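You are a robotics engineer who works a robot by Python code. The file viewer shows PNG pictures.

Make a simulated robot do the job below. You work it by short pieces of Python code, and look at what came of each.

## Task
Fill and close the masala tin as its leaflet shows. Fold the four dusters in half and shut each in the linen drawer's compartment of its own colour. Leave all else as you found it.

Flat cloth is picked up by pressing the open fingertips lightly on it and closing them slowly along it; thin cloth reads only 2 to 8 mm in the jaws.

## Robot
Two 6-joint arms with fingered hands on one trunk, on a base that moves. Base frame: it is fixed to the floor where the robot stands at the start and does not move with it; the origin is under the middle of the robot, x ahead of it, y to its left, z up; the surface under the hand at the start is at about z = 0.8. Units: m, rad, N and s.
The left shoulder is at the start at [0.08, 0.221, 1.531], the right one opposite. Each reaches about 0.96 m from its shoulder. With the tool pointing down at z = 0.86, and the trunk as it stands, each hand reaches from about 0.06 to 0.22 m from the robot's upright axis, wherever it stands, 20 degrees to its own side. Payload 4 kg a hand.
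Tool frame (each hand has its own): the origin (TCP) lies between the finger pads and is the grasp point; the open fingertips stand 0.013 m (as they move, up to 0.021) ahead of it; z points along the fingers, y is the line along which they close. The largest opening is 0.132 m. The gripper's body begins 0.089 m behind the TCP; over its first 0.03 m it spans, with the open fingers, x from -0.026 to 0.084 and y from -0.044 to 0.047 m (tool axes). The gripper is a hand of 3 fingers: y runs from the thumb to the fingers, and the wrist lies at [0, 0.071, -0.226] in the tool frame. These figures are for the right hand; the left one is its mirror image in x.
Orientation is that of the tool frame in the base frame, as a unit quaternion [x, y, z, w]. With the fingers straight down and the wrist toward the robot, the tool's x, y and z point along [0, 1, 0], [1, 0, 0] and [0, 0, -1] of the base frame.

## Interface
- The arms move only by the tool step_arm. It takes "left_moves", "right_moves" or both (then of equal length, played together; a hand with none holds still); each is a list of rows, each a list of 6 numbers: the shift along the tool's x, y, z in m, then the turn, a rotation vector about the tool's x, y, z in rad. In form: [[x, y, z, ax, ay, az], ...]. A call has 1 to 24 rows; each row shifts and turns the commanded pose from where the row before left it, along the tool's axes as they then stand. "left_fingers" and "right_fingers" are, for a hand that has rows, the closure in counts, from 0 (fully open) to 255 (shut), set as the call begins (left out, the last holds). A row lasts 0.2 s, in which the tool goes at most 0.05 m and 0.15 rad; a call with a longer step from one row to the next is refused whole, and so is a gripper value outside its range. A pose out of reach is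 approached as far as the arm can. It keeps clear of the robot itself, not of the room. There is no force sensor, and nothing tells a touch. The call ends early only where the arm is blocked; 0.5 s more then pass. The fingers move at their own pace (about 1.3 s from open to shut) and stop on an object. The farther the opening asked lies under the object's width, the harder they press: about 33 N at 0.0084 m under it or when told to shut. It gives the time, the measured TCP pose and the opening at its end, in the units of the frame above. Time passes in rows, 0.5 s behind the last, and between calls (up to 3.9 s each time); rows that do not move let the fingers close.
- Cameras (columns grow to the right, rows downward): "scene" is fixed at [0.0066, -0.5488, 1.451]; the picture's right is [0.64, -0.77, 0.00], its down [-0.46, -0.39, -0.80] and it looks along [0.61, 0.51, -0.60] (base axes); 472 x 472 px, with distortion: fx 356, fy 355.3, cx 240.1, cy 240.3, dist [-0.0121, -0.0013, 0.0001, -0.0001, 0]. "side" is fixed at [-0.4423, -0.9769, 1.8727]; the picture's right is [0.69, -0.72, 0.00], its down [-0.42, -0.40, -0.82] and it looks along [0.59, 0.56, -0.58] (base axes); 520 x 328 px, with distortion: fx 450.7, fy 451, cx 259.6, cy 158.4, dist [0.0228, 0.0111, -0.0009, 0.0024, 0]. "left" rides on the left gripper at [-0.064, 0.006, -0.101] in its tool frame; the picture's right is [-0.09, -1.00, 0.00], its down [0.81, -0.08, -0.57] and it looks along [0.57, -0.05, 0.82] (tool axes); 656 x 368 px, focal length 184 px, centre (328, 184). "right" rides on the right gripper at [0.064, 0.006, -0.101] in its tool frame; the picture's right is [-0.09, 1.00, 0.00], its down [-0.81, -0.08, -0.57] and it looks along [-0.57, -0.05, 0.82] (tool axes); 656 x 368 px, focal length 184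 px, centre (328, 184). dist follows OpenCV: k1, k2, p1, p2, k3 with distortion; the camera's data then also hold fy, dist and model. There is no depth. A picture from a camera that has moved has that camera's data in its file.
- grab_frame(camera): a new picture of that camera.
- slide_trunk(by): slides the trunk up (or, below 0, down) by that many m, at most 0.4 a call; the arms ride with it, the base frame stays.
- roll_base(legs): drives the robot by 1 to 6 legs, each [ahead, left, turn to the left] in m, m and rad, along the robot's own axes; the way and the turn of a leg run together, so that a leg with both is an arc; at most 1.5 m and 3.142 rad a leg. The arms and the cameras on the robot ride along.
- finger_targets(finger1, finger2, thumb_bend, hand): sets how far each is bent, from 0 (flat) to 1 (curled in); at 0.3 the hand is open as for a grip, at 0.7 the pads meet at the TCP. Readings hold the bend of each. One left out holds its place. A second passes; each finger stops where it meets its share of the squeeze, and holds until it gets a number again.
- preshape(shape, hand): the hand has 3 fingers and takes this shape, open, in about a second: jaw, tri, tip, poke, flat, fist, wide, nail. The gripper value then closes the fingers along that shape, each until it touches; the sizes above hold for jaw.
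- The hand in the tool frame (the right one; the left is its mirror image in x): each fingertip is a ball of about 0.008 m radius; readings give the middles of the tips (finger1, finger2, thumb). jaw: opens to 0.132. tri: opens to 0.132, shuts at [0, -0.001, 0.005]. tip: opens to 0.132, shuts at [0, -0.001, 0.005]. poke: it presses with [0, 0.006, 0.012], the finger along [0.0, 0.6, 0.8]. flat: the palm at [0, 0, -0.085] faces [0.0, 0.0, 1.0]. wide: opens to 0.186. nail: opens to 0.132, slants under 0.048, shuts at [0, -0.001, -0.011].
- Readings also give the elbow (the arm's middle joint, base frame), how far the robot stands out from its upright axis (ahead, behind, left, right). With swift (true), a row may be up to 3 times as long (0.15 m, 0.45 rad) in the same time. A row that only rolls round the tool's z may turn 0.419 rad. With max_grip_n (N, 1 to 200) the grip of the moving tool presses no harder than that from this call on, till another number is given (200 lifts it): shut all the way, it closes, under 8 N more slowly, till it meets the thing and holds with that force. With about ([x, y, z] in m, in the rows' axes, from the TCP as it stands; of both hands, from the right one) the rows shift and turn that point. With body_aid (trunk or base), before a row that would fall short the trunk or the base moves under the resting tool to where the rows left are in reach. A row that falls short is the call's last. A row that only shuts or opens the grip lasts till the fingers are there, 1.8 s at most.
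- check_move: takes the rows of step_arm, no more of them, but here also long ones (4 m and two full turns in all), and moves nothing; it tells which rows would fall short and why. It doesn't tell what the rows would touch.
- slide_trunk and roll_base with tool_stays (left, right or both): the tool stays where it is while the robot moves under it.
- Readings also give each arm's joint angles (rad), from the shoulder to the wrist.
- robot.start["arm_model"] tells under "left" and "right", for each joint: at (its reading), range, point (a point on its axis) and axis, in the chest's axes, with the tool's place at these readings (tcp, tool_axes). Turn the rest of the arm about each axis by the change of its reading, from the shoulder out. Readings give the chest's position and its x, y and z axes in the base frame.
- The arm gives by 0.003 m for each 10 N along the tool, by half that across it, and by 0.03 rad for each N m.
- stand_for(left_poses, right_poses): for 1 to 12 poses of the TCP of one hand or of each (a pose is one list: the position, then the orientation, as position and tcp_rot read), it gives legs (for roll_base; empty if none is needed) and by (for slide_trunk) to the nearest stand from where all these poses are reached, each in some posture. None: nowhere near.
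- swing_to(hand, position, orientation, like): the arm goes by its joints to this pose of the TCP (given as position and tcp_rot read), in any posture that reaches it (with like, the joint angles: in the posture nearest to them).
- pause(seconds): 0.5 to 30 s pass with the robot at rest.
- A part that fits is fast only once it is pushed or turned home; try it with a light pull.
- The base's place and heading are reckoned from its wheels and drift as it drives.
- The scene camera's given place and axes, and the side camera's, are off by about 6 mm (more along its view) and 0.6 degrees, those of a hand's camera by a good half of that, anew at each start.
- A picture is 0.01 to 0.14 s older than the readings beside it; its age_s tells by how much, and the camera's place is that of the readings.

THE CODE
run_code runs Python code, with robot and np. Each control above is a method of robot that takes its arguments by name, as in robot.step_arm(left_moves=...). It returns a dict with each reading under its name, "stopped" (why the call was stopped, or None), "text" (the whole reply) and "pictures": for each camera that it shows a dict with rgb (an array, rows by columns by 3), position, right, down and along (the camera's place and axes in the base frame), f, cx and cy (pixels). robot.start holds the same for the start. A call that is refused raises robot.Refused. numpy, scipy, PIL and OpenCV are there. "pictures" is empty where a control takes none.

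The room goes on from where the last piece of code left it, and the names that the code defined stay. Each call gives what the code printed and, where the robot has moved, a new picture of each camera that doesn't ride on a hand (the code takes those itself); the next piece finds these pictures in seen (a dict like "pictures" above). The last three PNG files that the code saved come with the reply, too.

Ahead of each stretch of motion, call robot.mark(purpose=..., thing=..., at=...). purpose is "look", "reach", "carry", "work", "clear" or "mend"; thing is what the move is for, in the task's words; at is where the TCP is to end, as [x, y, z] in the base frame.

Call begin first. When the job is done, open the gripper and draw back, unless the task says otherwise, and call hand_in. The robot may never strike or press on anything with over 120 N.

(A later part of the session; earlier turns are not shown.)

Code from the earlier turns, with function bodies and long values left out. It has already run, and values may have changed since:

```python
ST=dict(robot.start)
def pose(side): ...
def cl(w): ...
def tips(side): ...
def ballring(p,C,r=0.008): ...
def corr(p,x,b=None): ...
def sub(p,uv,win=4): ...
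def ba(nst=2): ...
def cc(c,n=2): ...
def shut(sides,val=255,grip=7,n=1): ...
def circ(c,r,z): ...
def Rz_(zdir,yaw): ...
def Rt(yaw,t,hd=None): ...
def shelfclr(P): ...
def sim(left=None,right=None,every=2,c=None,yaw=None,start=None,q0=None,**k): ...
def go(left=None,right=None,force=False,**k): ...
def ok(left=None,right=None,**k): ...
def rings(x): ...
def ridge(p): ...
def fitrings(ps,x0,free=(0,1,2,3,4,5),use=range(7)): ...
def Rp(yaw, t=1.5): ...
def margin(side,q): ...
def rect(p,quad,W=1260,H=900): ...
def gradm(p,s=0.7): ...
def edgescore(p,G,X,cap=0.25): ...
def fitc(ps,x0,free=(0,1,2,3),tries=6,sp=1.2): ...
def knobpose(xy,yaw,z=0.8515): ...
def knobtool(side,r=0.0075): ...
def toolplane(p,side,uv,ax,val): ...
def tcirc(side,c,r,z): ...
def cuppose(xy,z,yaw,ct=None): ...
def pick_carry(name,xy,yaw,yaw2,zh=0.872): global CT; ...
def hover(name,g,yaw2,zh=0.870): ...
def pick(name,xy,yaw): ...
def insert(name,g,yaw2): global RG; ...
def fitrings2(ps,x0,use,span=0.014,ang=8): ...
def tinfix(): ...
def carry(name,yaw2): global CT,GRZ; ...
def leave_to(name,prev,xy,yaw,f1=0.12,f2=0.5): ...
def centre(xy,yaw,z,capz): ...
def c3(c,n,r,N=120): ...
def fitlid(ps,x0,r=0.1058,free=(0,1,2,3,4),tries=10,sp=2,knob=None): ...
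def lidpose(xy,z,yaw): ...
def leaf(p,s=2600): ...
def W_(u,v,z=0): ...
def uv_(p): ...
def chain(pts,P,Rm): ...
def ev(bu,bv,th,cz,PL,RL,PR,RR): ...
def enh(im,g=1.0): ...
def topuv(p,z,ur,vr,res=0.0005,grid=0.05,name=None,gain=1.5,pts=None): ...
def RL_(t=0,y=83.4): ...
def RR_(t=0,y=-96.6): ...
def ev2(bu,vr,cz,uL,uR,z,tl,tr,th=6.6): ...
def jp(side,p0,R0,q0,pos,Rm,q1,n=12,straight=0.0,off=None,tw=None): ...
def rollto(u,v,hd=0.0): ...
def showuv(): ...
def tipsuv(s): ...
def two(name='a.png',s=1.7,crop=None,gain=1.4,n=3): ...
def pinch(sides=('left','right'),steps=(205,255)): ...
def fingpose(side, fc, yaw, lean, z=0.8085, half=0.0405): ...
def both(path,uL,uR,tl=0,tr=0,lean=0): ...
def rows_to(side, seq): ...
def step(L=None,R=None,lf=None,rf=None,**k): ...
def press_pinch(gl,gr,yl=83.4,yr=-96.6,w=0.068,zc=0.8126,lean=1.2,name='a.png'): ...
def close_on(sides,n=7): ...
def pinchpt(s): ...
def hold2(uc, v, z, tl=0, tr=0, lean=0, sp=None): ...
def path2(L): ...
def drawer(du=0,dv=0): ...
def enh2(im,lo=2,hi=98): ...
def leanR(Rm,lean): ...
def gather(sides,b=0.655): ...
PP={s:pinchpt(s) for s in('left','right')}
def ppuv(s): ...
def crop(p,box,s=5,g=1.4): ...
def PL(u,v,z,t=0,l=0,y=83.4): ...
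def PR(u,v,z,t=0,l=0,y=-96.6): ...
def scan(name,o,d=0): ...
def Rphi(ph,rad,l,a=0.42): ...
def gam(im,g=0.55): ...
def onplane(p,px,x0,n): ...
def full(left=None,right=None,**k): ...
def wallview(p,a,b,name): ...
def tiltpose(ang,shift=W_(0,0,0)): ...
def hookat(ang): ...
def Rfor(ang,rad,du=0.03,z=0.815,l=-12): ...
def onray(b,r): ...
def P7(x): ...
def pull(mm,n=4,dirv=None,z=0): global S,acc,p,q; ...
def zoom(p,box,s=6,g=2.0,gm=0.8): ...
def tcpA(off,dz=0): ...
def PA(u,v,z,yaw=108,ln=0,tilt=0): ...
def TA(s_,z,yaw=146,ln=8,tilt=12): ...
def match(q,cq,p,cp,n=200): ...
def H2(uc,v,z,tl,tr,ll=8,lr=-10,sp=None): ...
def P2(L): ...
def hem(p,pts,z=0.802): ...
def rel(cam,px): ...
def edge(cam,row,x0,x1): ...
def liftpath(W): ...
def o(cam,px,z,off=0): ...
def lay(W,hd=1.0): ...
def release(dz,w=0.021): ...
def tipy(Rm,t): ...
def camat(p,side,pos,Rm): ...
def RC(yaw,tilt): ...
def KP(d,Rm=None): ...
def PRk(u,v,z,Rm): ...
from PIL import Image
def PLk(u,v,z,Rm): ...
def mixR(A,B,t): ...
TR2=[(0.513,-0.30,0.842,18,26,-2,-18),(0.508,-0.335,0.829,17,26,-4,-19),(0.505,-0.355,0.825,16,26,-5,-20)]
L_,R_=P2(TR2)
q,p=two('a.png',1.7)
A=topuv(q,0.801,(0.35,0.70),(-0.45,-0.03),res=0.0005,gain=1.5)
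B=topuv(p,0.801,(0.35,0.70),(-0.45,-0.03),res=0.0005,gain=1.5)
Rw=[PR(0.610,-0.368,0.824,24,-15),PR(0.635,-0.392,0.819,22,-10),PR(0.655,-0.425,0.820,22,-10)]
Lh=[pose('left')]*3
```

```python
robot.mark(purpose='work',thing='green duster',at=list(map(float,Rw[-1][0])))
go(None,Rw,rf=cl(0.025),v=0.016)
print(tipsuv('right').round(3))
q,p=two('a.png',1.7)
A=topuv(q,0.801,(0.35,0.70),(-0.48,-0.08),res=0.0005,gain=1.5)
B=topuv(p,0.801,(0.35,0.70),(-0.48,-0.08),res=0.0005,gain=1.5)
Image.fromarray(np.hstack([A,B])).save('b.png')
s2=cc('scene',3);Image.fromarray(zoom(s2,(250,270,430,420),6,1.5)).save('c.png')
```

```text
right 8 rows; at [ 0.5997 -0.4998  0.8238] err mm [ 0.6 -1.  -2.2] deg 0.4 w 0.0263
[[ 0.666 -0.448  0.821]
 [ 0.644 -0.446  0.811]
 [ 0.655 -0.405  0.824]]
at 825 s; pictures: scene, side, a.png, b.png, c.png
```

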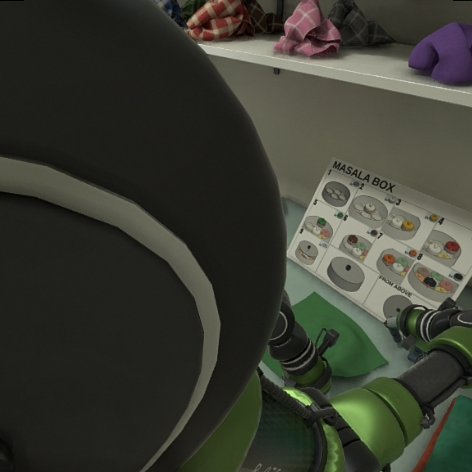

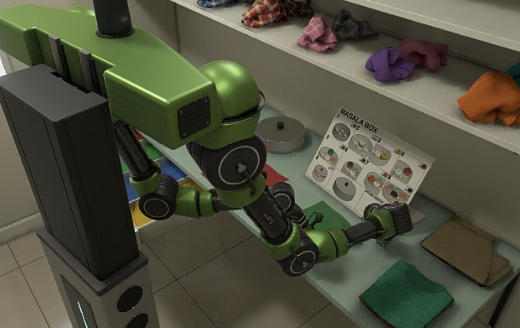

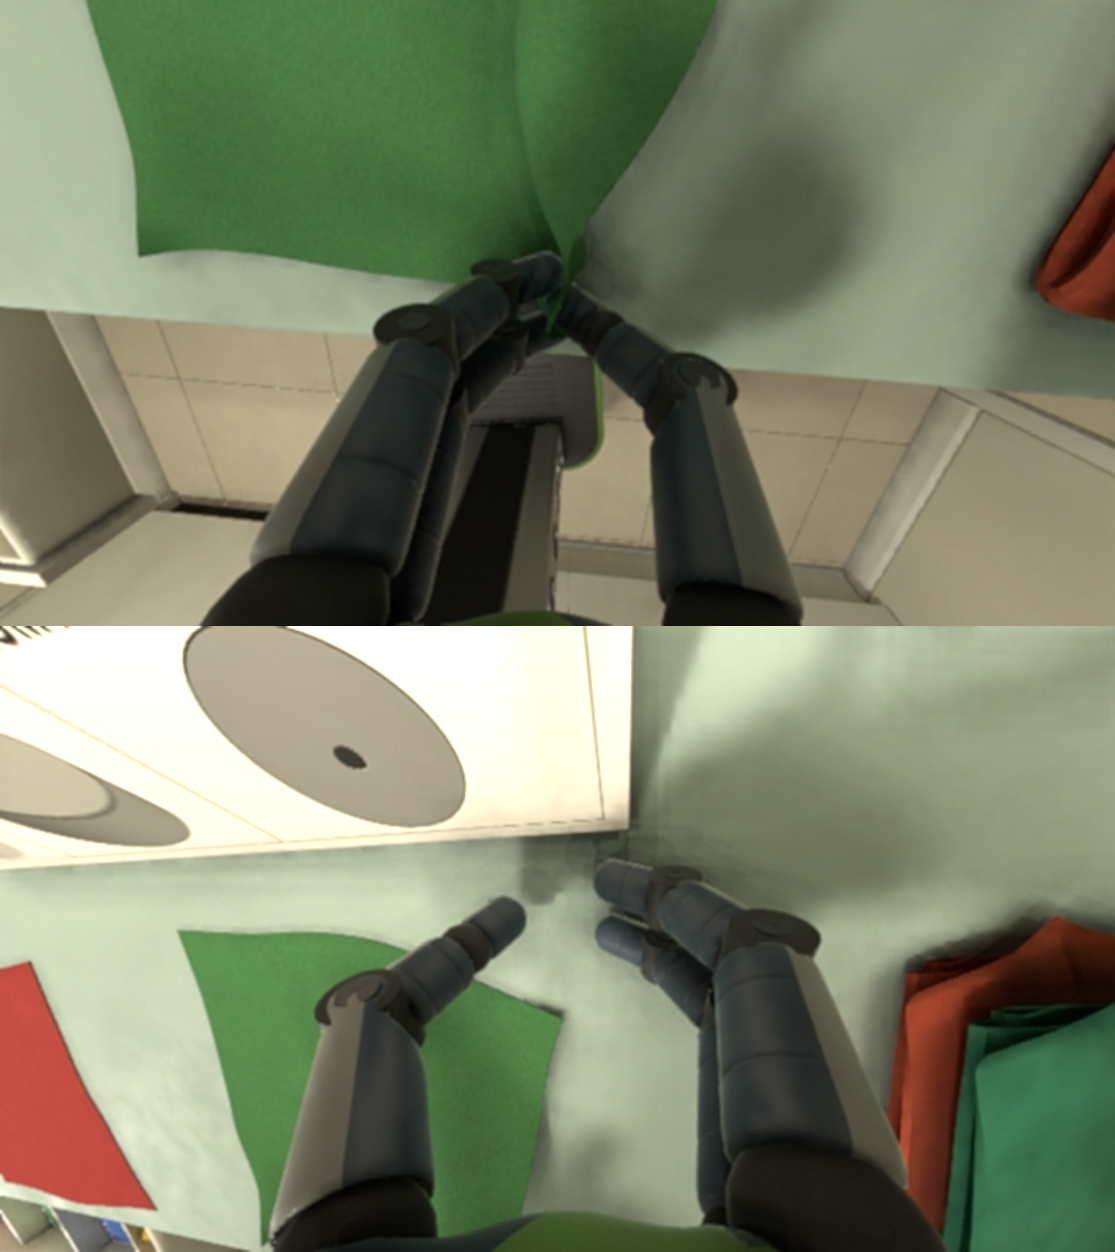

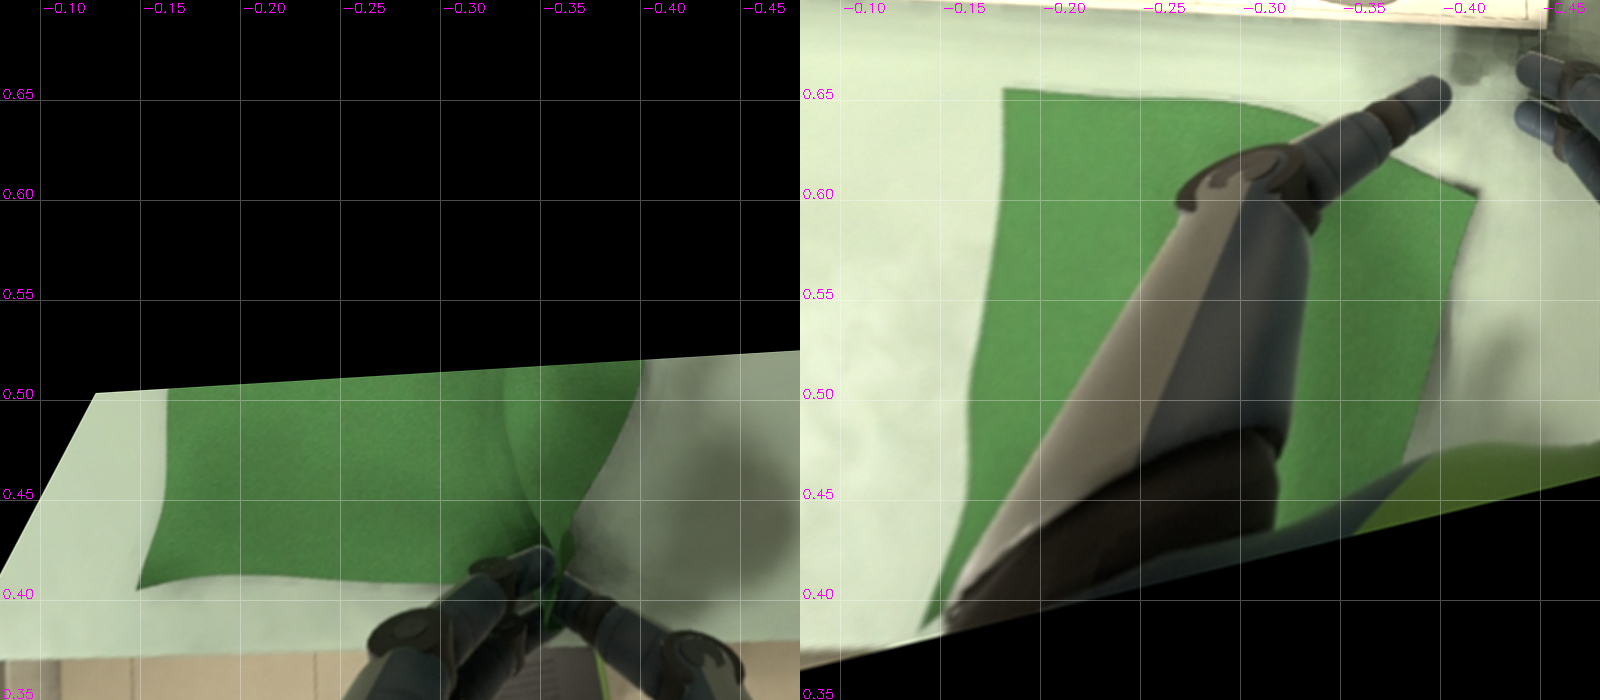

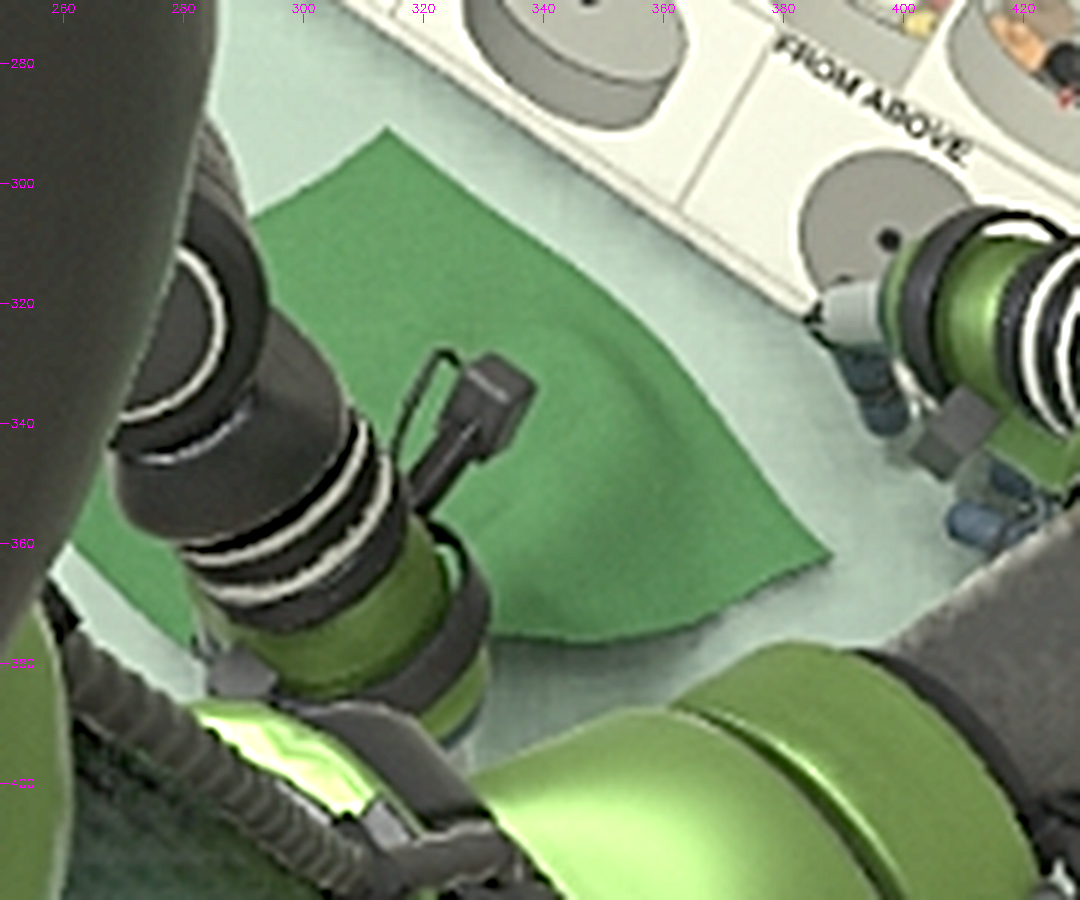

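```python
hd=-9.0
Lrel=[PL(0.414,-0.372,0.822,14,-6),PL(0.414,-0.398,0.823,12,-6)]
Lup=[PL(0.418,-0.395,0.85,9,-3),(W_(0.432,-0.33,0.89),Rt(83.4+hd/2,4,-6.6)),(W_(0.443,-0.271,0.895),Rp(83.4+hd,0.7))]
Rup=[PR(0.648,-0.425,0.85,19,-8),(W_(0.625,-0.365,0.89),Rt(-96.6+hd/2,9,-6.6)),(W_(0.61,-0.299,0.895),Rp(-96.6+hd,0.7))]
sim(Lrel+Lup,[pose('right'),PR(0.654,-0.425,0.826,22,-10)]+Rup,v=0.025)
print('--- press')
st={'left':Lup[-1],'right':Rup[-1]}
sim([(W_(0.443,-0.271,0.813),Rp(83.4+hd,0.7))],[(W_(0.61,-0.299,0.813),Rp(-96.6+hd,0.7))],start=st,v=0.025)
```

```text
l 0 [ 0.368 -0.398  0.829] q [-0.86  0.2   1.49  0.37 -1.12  2.07] e 0.000 wr [ 0.31 -0.34  1.05] el [ 0.07 -0.09  1.05] shelf 0.376
l 2 [ 0.365 -0.433  0.829] q [-0.9   0.31  1.35  0.35 -1.14  2.14] e 0.000 wr [ 0.32 -0.38  1.06] el [ 0.09 -0.13  1.06] shelf 0.361
l 4 [ 0.374 -0.426  0.863] q [-0.84  0.33  1.42  0.47 -1.27  2.13] e 0.000 wr [ 0.35 -0.36  1.09] el [ 0.1  -0.12  1.06] shelf 0.320
l 6 [ 0.388 -0.386  0.885] q [-0.72  0.32  1.5   0.57 -1.43  2.05] e 0.000 wr [ 0.38 -0.32  1.11] el [ 0.11 -0.11  1.06] shelf 0.285
l 8 [ 0.401 -0.345  0.893] q [-0.63  0.33  1.52  0.64 -1.56  1.97] e 0.000 wr [ 0.41 -0.28  1.12] el [ 0.12 -0.1   1.06] shelf 0.262
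l 10 [ 0.409 -0.32   0.895] q [-0.57  0.33  1.51  0.67 -1.64  1.92] e 0.000 wr [ 0.43 -0.25  1.12] el [ 0.13 -0.09  1.07] shelf 0.251
r 0 [ 0.6   -0.5    0.824] q [ 0.35  0.35  1.19  0.94 -1.39  1.19] e 0.000 wr [ 0.5  -0.6   1.02] el [ 0.18 -0.5   1.07] shelf 0.287
r 2 [ 0.599 -0.499  0.83 ] q [ 0.35  0.34  1.22  0.93 -1.41  1.2 ] e 0.000 wr [ 0.5  -0.59  1.02] el [ 0.17 -0.5   1.07] shelf 0.282
r 4 [ 0.59  -0.485  0.863] q [ 0.3   0.34  1.35  0.84 -1.5   1.4 ] e 0.000 wr [ 0.51 -0.57  1.07] el [ 0.18 -0.49  1.07] shelf 0.236
r 6 [ 0.581 -0.443  0.885] q [ 0.18  0.36  1.42  0.71 -1.55  1.65] e 0.000 wr [ 0.53 -0.51  1.11] el [ 0.19 -0.47  1.07] shelf 0.199
r 8 [ 0.575 -0.396  0.893] q [ 0.08  0.4   1.4   0.66 -1.56  1.85] e 0.000 wr [ 0.54 -0.46  1.12] el [ 0.2  -0.46  1.08] shelf 0.184
r 10 [ 0.572 -0.367  0.895] q [ 0.03  0.43  1.36  0.65 -1.55  1.95] e 0.000 wr [ 0.55 -0.43  1.12] el [ 0.21 -0.45  1.08] shelf 0.179
arm-arm [0.16 0.15 0.13 0.13 0.13 0.13 0.13 0.13 0.14 0.14 0.14]
--- press
l 0 [ 0.409 -0.32   0.895] q [-0.57  0.33  1.51  0.67 -1.64  1.92] e 0.000 wr [ 0.43 -0.25  1.12] el [ 0.13 -0.09  1.07] shelf 0.251
l 2 [ 0.409 -0.32   0.862] q [-0.57  0.32  1.43  0.67 -1.57  1.87] e 0.000 wr [ 0.43 -0.25  1.09] el [ 0.13 -0.09  1.06] shelf 0.275
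l 4 [ 0.409 -0.32   0.822] q [-0.57  0.32  1.31  0.67 -1.48  1.79] e 0.000 wr [ 0.43 -0.25  1.05] el [ 0.13 -0.09  1.06] shelf 0.307
l 5 [ 0.409 -0.32   0.813] q [-0.57  0.32  1.29  0.67 -1.46  1.78] e 0.000 wr [ 0.43 -0.25  1.04] el [ 0.13 -0.09  1.06] shelf 0.314
r 0 [ 0.572 -0.367  0.895] q [ 0.03  0.43  1.36  0.65 -1.55  1.95] e 0.000 wr [ 0.55 -0.43  1.12] el [ 0.21 -0.45  1.08] shelf 0.179
r 2 [ 0.572 -0.367  0.862] q [ 0.03  0.43  1.28  0.65 -1.48  1.9 ] e 0.000 wr [ 0.55 -0.43  1.09] el [ 0.21 -0.45  1.08] shelf 0.212
r 4 [ 0.572 -0.367  0.822] q [ 0.03  0.43  1.15  0.66 -1.38  1.82] e 0.000 wr [ 0.55 -0.43  1.05] el [ 0.21 -0.45  1.08] shelf 0.252
r 5 [ 0.572 -0.367  0.813] q [ 0.03  0.43  1.12  0.66 -1.36  1.81] e 0.000 wr [ 0.55 -0.43  1.04] el [ 0.21 -0.45  1.08] shelf 0.260
arm-arm [0.14 0.15 0.15 0.15 0.16 0.16]
at 825 s; pictures: none, as the robot has not moved
```

```python
robot.mark(purpose='reach',thing='green duster',at=list(map(float,Lup[-1][0])))
go(Lrel+Lup,[pose('right'),PR(0.654,-0.425,0.826,22,-10)]+Rup,lf=cl(0.024),v=0.022)
q,p=two('a.png',1.7)
A=topuv(q,0.801,(0.35,0.70),(-0.48,-0.08),res=0.0005,gain=1.5)
B=topuv(p,0.801,(0.35,0.70),(-0.48,-0.08),res=0.0005,gain=1.5)
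Image.fromarray(np.hstack([A,B])).save('b.png')
s2=cc('scene',3);Image.fromarray(zoom(s2,(230,270,410,440),6,1.5)).save('c.png')
```

```text
left 11 rows; at [ 0.4095 -0.3205  0.897 ] err mm [ 0.6 -0.4  2. ] deg 0.2 w 0.0243
right 11 rows; at [ 0.5732 -0.367   0.8953] err mm [1.6 0.1 0.3] deg 0.4 w 0.0268
at 827 s; pictures: scene, side, a.png, b.png, c.png
```

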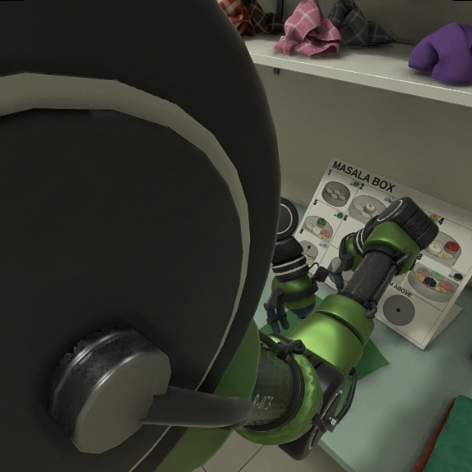

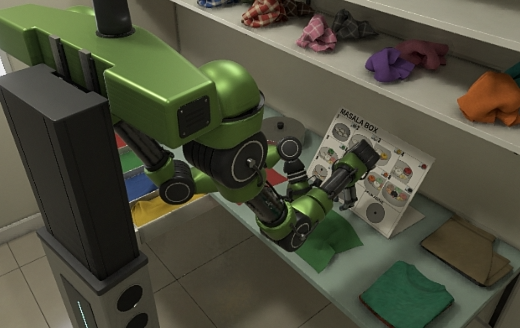

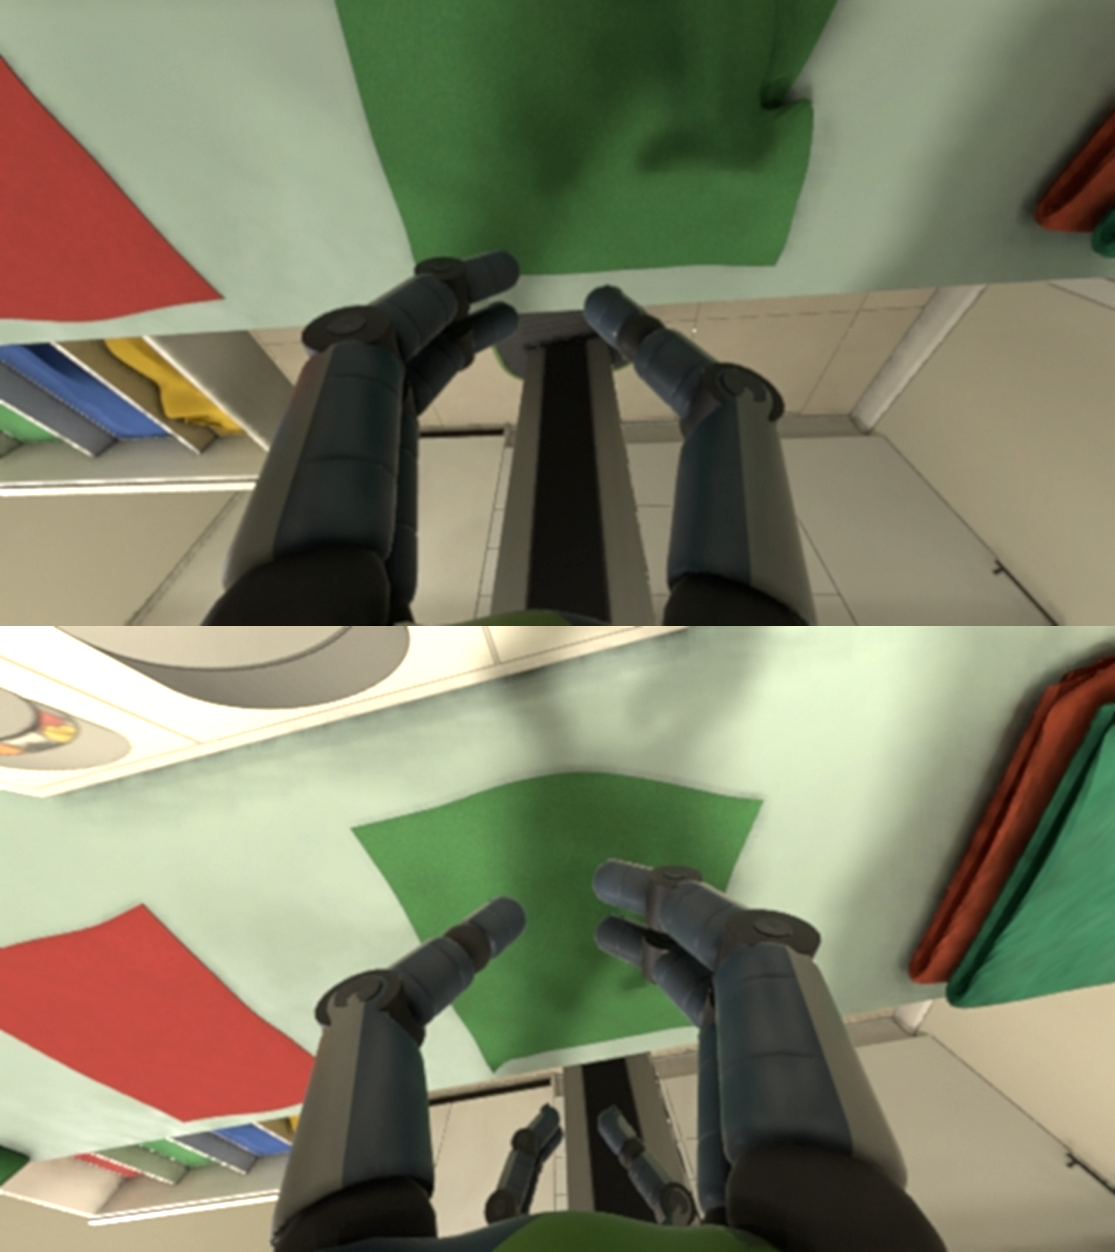

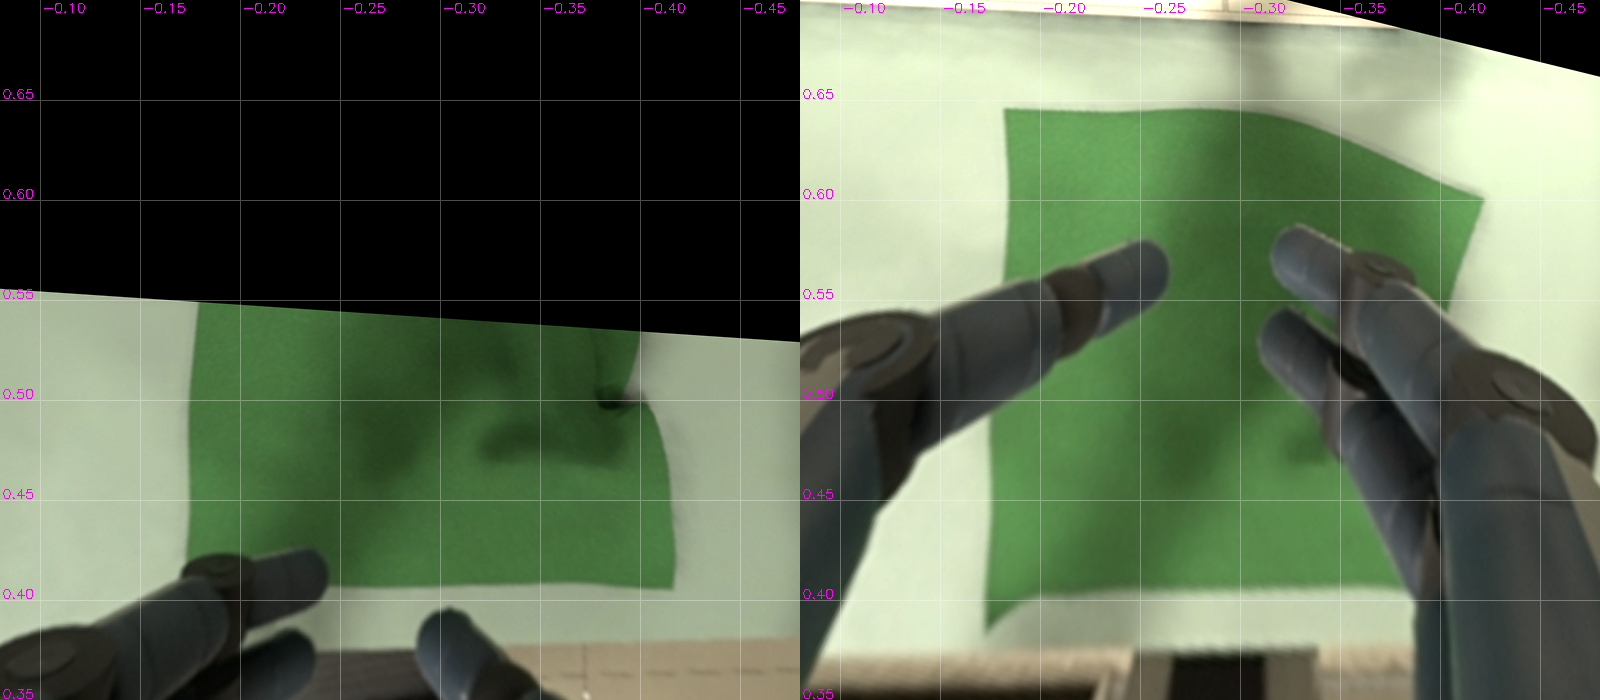

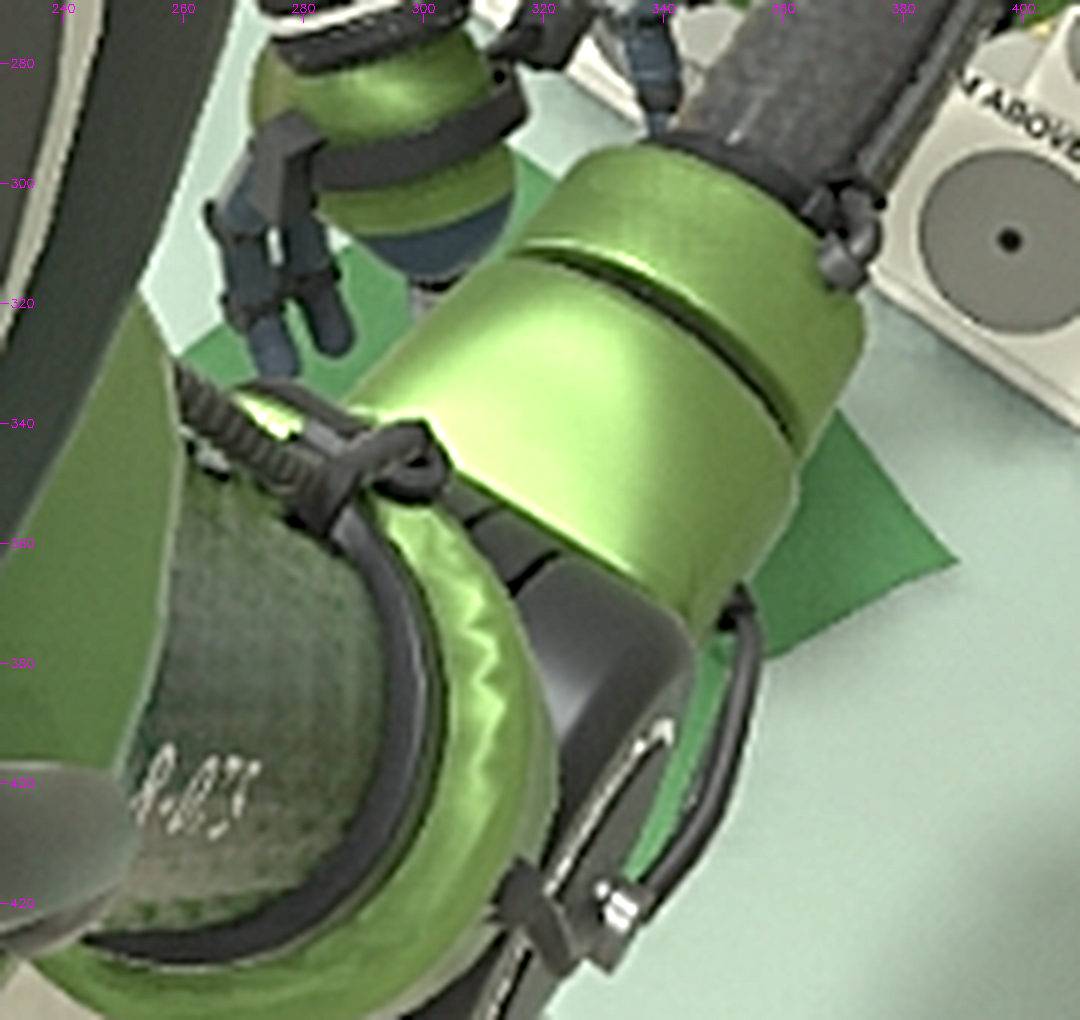

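```python
print(ST.keys())
gl=(0.438,-0.293);gr=(0.613,-0.301)
sim([(W_(*gl,0.826),Rp(82.4,0.7)),(W_(*gl,0.813),Rp(82.4,0.7))],[(W_(*gr,0.826),Rp(-102.6,0.7)),(W_(*gr,0.813),Rp(-102.6,0.7))],v=0.02)
SP=0.175
st={'left':(W_(*gl,0.813),Rp(82.4,0.7)),'right':(W_(*gr,0.813),Rp(-102.6,0.7))}
WL=[(0.5255,-0.297,0.86,-2.6,0,2,-3),(0.515,-0.29,0.94,-2,0,6,-2),(0.42,-0.22,0.975,0,0,12,0),(0.30,-0.14,0.975,1,0,15,1),(0.24,-0.10,0.975,1,0,16,1)]
L_,R_=liftpath(WL)
sim(L_,R_,start=st,v=0.03)
```

```text
dict_keys(['stopped', 'text', 'time', 'left_position', 'left_tcp_rot', 'left_width', 'left_shape', 'left_bend', 'left_fingertips', 'left_joint angles', 'left_elbow', 'right_position', 'right_tcp_rot', 'right_width', 'right_shape', 'right_bend', 'right_fingertips', 'right_joint angles', 'right_elbow', 'trunk travel left (down, up)', 'robot x, y, heading', 'stands out', 'chest position', 'chest axes', 'pictures', 'arm_model', "left joints allow a turn about the tool's z of", "right joints allow a turn about the tool's z of", 'right hand out of reach, approached as far as the arm can'])
l 0 [ 0.41  -0.32   0.897] q [-0.58  0.34  1.51  0.66 -1.64  1.93] e 0.000 wr [ 0.43 -0.26  1.12] el [ 0.13 -0.09  1.07] shelf 0.249
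l 2 [ 0.407 -0.328  0.871] q [-0.6   0.32  1.45  0.65 -1.54  1.94] e 0.000 wr [ 0.42 -0.26  1.1 ] el [ 0.13 -0.09  1.06] shelf 0.271
l 4 [ 0.402 -0.339  0.835] q [-0.62  0.31  1.37  0.63 -1.41  1.96] e 0.000 wr [ 0.41 -0.27  1.06] el [ 0.12 -0.09  1.06] shelf 0.304
l 6 [ 0.401 -0.341  0.813] q [-0.63  0.31  1.3   0.64 -1.34  1.94] e 0.000 wr [ 0.41 -0.27  1.04] el [ 0.12 -0.09  1.06] shelf 0.322
r 0 [ 0.573 -0.367  0.895] q [ 0.03  0.43  1.36  0.64 -1.55  1.95] e 0.000 wr [ 0.55 -0.43  1.12] el [ 0.21 -0.44  1.08] shelf 0.179
r 2 [ 0.574 -0.368  0.87 ] q [ 0.03  0.43  1.29  0.65 -1.51  1.89] e 0.000 wr [ 0.56 -0.43  1.1 ] el [ 0.21 -0.44  1.08] shelf 0.203
r 4 [ 0.574 -0.369  0.835] q [ 0.04  0.44  1.17  0.66 -1.44  1.8 ] e 0.000 wr [ 0.56 -0.44  1.06] el [ 0.22 -0.45  1.08] shelf 0.238
r 6 [ 0.574 -0.369  0.813] q [ 0.04  0.45  1.09  0.67 -1.39  1.75] e 0.000 wr [ 0.56 -0.44  1.04] el [ 0.22 -0.45  1.09] shelf 0.260
arm-arm [0.14 0.14 0.14 0.14 0.14 0.14 0.15]
l 0 [ 0.401 -0.341  0.813] q [-0.63  0.31  1.3   0.64 -1.34  1.94] e 0.000 wr [ 0.41 -0.27  1.04] el [ 0.12 -0.09  1.06] shelf 0.322
l 2 [ 0.402 -0.339  0.854] q [-0.62  0.31  1.42  0.64 -1.45  1.98] e 0.000 wr [ 0.41 -0.27  1.08] el [ 0.12 -0.09  1.06] shelf 0.290
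l 4 [ 0.397 -0.334  0.911] q [-0.61  0.31  1.59  0.64 -1.59  2.07] e 0.000 wr [ 0.41 -0.26  1.14] el [ 0.12 -0.09  1.06] shelf 0.254
l 6 [ 0.377 -0.318  0.952] q [-0.6   0.28  1.76  0.64 -1.7   2.16] e 0.000 wr [ 0.39 -0.25  1.18] el [ 0.11 -0.08  1.06] shelf 0.250
l 8 [ 0.338 -0.282  0.968] q [-0.58  0.16  1.97  0.66 -1.77  2.21] e 0.000 wr [ 0.35 -0.21  1.19] el [ 0.08 -0.06  1.04] shelf 0.283
l 10 [ 0.297 -0.247  0.981] q [-0.55  0.05  2.15  0.67 -1.84  2.25] e 0.000 wr [ 0.3  -0.18  1.21] el [ 0.04 -0.04  1.03] shelf 0.322
l 12 [ 0.254 -0.21   0.981] q [-0.51 -0.09  2.31  0.69 -1.87  2.24] e 0.000 wr [ 0.26 -0.14  1.21] el [-0.01 -0.01  1.03] shelf 0.368
l 14 [ 0.21  -0.174  0.981] q [-0.46 -0.25  2.45  0.71 -1.88  2.2 ] e 0.000 wr [ 0.22 -0.1   1.21] el [-0.06  0.01  1.03] shelf 0.415
l 16 [ 0.166 -0.137  0.981] q [-0.36 -0.41  2.57  0.73 -1.9   2.11] e 0.001 wr [ 0.17 -0.07  1.21] el [-0.12  0.02  1.05] shelf 0.461
l 17 [ 0.149 -0.123  0.981] q [-0.29 -0.45  2.57  0.77 -1.93  2.06] e 0.012 wr [ 0.17 -0.05  1.2 ] el [-0.13  0.02  1.05] shelf 0.468
l 18 [ 0.14  -0.115  0.981] q [-0.25 -0.47  2.57  0.79 -1.95  2.02] e 0.017 wr [ 0.17 -0.04  1.2 ] el [-0.14  0.01  1.06] shelf 0.472
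r 0 [ 0.574 -0.369  0.813] q [ 0.04  0.45  1.09  0.67 -1.39  1.75] e 0.000 wr [ 0.56 -0.44  1.04] el [ 0.22 -0.45  1.09] shelf 0.260
r 2 [ 0.574 -0.37   0.855] q [ 0.04  0.43  1.24  0.67 -1.5   1.78] e 0.000 wr [ 0.56 -0.44  1.08] el [ 0.21 -0.45  1.08] shelf 0.220
r 4 [ 0.568 -0.365  0.911] q [ 0.03  0.4   1.45  0.67 -1.61  1.85] e 0.000 wr [ 0.54 -0.43  1.14] el [ 0.2  -0.45  1.08] shelf 0.168
r 6 [ 0.549 -0.346  0.953] q [-0.01  0.35  1.64  0.66 -1.67  1.93] e 0.000 wr [ 0.51 -0.41  1.18] el [ 0.19 -0.44  1.07] shelf 0.143
r 8 [ 0.509 -0.308  0.969] q [-0.11  0.26  1.83  0.62 -1.67  2.01] e 0.000 wr [ 0.46 -0.37  1.19] el [ 0.15 -0.43  1.05] shelf 0.168
r 10 [ 0.469 -0.27   0.982] q [-0.22  0.18  1.98  0.56 -1.65  2.09] e 0.000 wr [ 0.41 -0.33  1.2 ] el [ 0.12 -0.42  1.04] shelf 0.206
r 12 [ 0.426 -0.233  0.982] q [-0.36  0.1   2.07  0.48 -1.6   2.17] e 0.000 wr [ 0.37 -0.3   1.2 ] el [ 0.09 -0.42  1.04] shelf 0.253
r 14 [ 0.382 -0.195  0.981] q [-0.51  0.04  2.14  0.39 -1.55  2.27] e 0.000 wr [ 0.32 -0.26  1.2 ] el [ 0.07 -0.42  1.03] shelf 0.302
r 16 [ 0.338 -0.158  0.981] q [-0.68  0.    2.18  0.28 -1.5   2.39] e 0.000 wr [ 0.27 -0.22  1.2 ] el [ 0.05 -0.43  1.03] shelf 0.351
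r 18 [ 0.312 -0.136  0.981] q [-0.78 -0.01  2.19  0.21 -1.47  2.47] e 0.000 wr [ 0.24 -0.2   1.2 ] el [ 0.04 -0.42  1.03] shelf 0.381
arm-arm [0.15 0.14 0.14 0.14 0.13 0.12 0.12 0.12 0.12 0.12 0.13 0.13 0.14 0.14 0.14 0.14 0.14 0.14 0.14]
at 827 s; pictures: none, as the robot has not moved
```

```python
robot.mark(purpose='reach',thing='green duster',at=list(map(float,W_(*gl,0.813))))
sd=press_pinch(gl,gr,yl=82.4,yr=-102.6,zc=0.8131,lean=0.7)
q,p=two('a.png',1.7)
```

```text
left 7 rows; at [ 0.4004 -0.3415  0.815 ] err mm [-1.  -0.1  1.9] deg 0.3 w 0.0679
right 7 rows; at [ 0.5747 -0.3673  0.8142] err mm [0.4 2.2 1.1] deg 0.3 w 0.0672
left [[0.4495, -0.2515, 0.8103], [0.4249, -0.2501, 0.8105], [0.4363, -0.3353, 0.8106]]
right [[0.6212, -0.3416, 0.8087], [0.5966, -0.3398, 0.8096], [0.6168, -0.2563, 0.8097]]
at 829 s; pictures: scene, side, a.png
```

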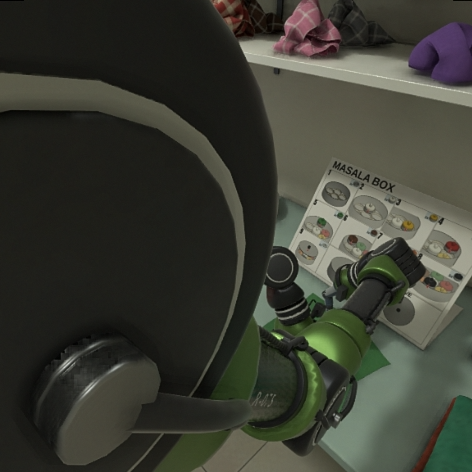

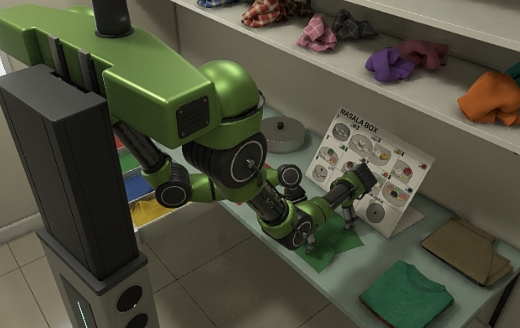

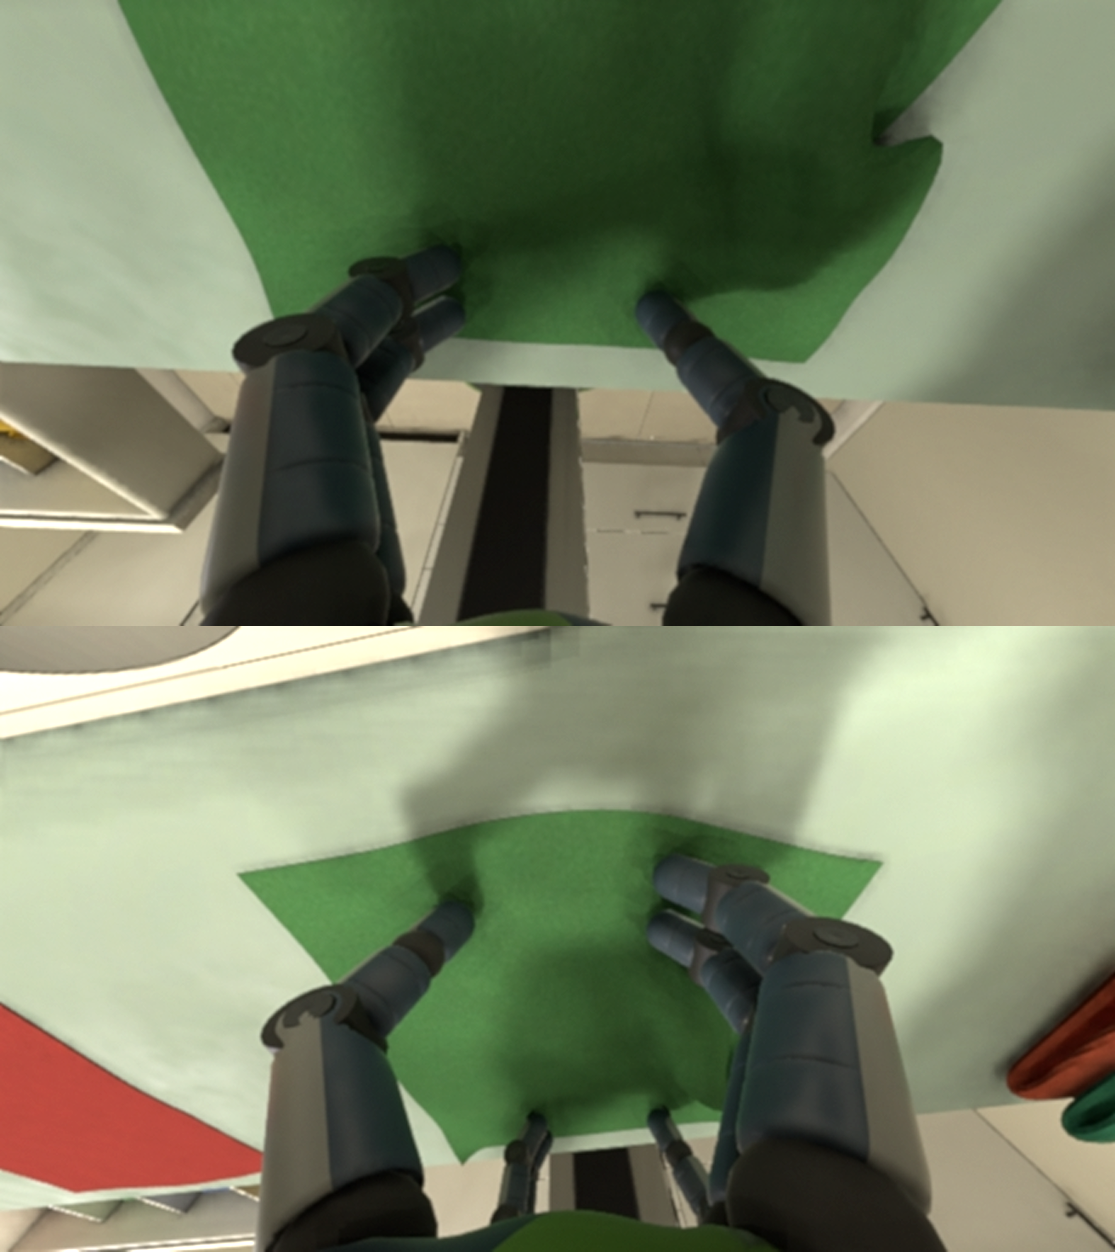

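```python
robot.mark(purpose='work',thing='green duster',at=list(map(float,W_(*gl,0.813))))
gather(['right','left'])
q,p=two('a.png',1.7)
```

```text
right t 830.7 [0.64, 0.64, 0.65] z 0.8159 [[0.0114, 0.0166, 0.0055], [-0.0116, 0.0184, 0.0065], [-0.0008, -0.0177, 0.0036]]
left t 832.0 [0.65, 0.62, 0.66] z 0.8159 [[-0.0124, 0.0168, 0.0049], [0.0123, 0.0194, 0.006], [0.0001, -0.0152, 0.0038]]
at 832 s; pictures: scene, side, a.png
```

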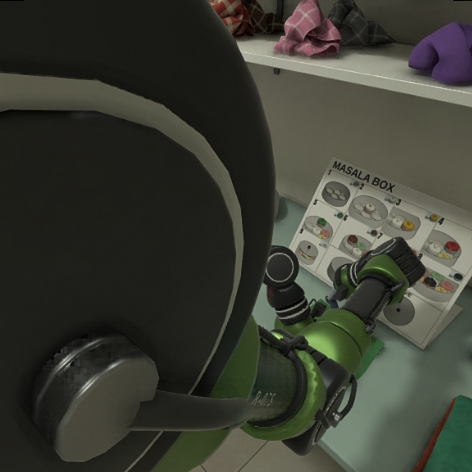

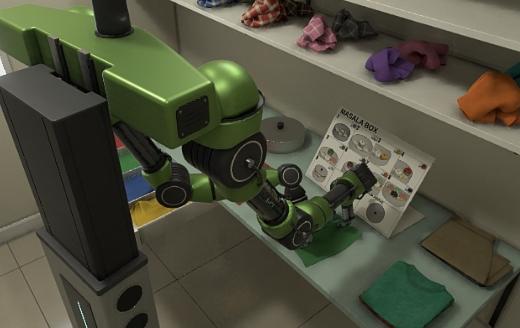

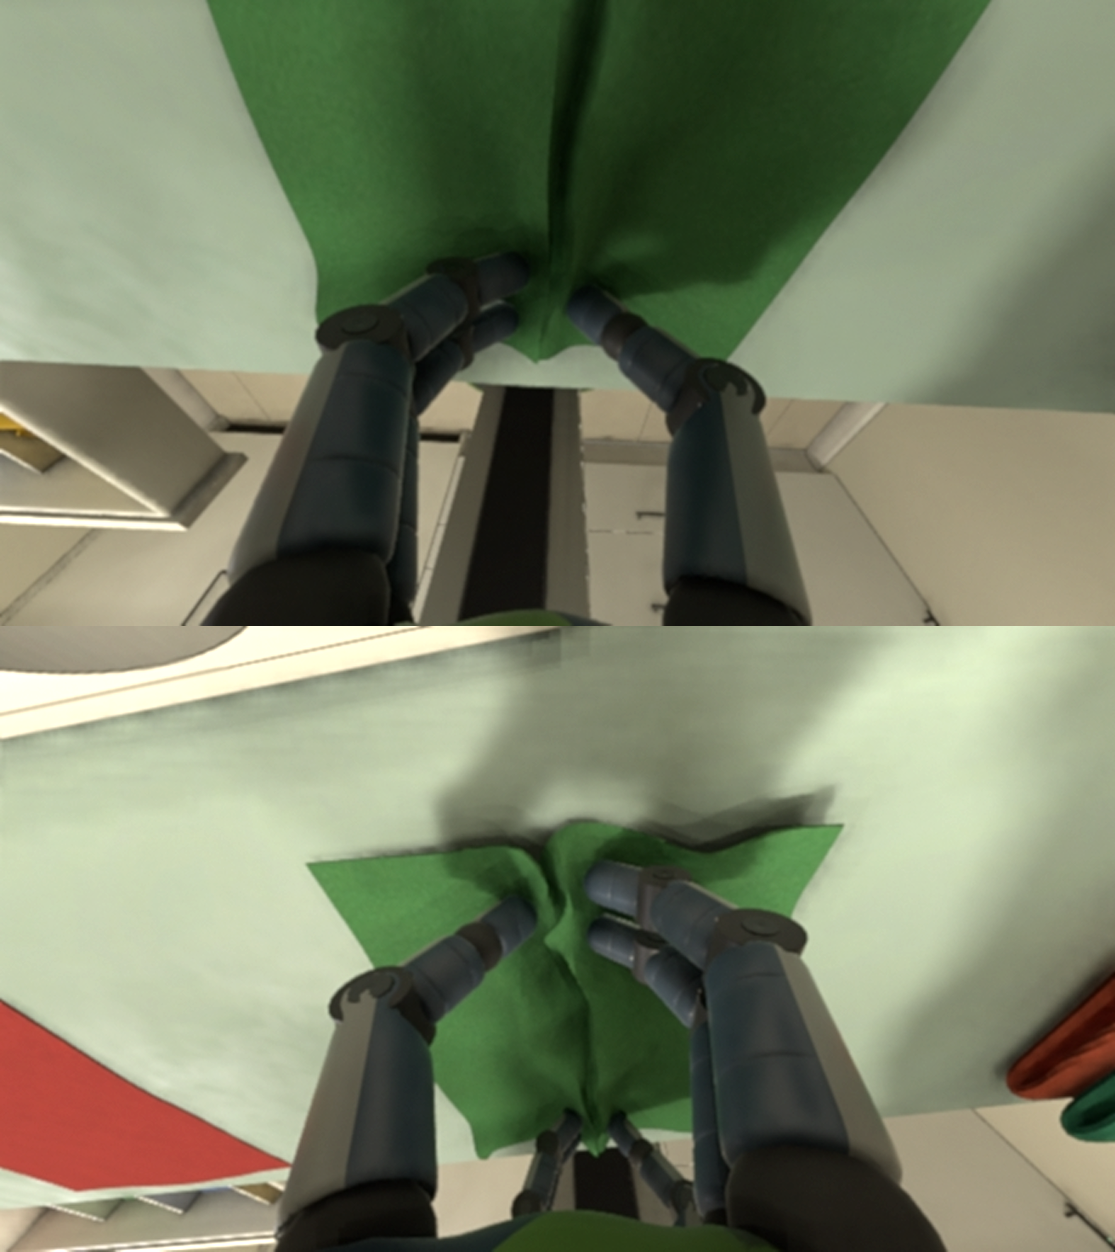

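```python
close_on(['left','right'],n=5)
PP['left']=pinchpt('left');PP['right']=pinchpt('right')
a,b=ppuv('left'),ppuv('right');SP=float(np.linalg.norm((a-b)[:2]));c=(a+b)/2;h0=np.degrees(np.arctan2(b[1]-a[1],b[0]-a[0]));print(a,b,SP,h0)
WL=[(c[0],c[1],0.86,h0,0,2,-3),(0.515,-0.29,0.935,-2,0,6,-2)]
L_,R_=liftpath(WL)
if ST['left_width']<0.015 and ST['right_width']<0.015:
    robot.mark(purpose='carry',thing='green duster',at=list(map(float,L_[-1][0])))
    go(L_,R_,v=0.022)
    print(ST['left_width'],ST['right_width'],ppuv('left'),ppuv('right'))
q,p=two('a.png',1.7)
s=cc('side',3);Image.fromarray(zoom(s,(270,160,390,280),8,1.5)).save('b.png')
```

```text
left t 833.7 w 0.0057 z 0.8154 [[-0.0118, 0.009, 0.0051], [0.012, 0.0152, 0.0035], [0.0002, -0.0059, 0.0022]]
right t 833.7 w 0.0076 z 0.8149 [[0.0116, 0.0036, 0.0032], [-0.0116, 0.0061, 0.0041], [-0.0007, -0.0118, 0.0025]]
[ 0.4376 -0.2881  0.8118] [ 0.6133 -0.2956  0.8116] 0.17589946275900276 -2.447176772103487
left 8 rows; at [ 0.3909 -0.3387  0.9367] err mm [ 0.1 -1.5 -1.9] deg 0.4 w 0.0046
right 8 rows; at [ 0.5634 -0.365   0.9349] err mm [-1.  -1.2 -3.3] deg 0.5 w 0.0076
0.0046 0.0076 [ 0.4274 -0.2882  0.9339] [ 0.6021 -0.294   0.9321]
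at 837 s; pictures: scene, side, a.png, b.png
```

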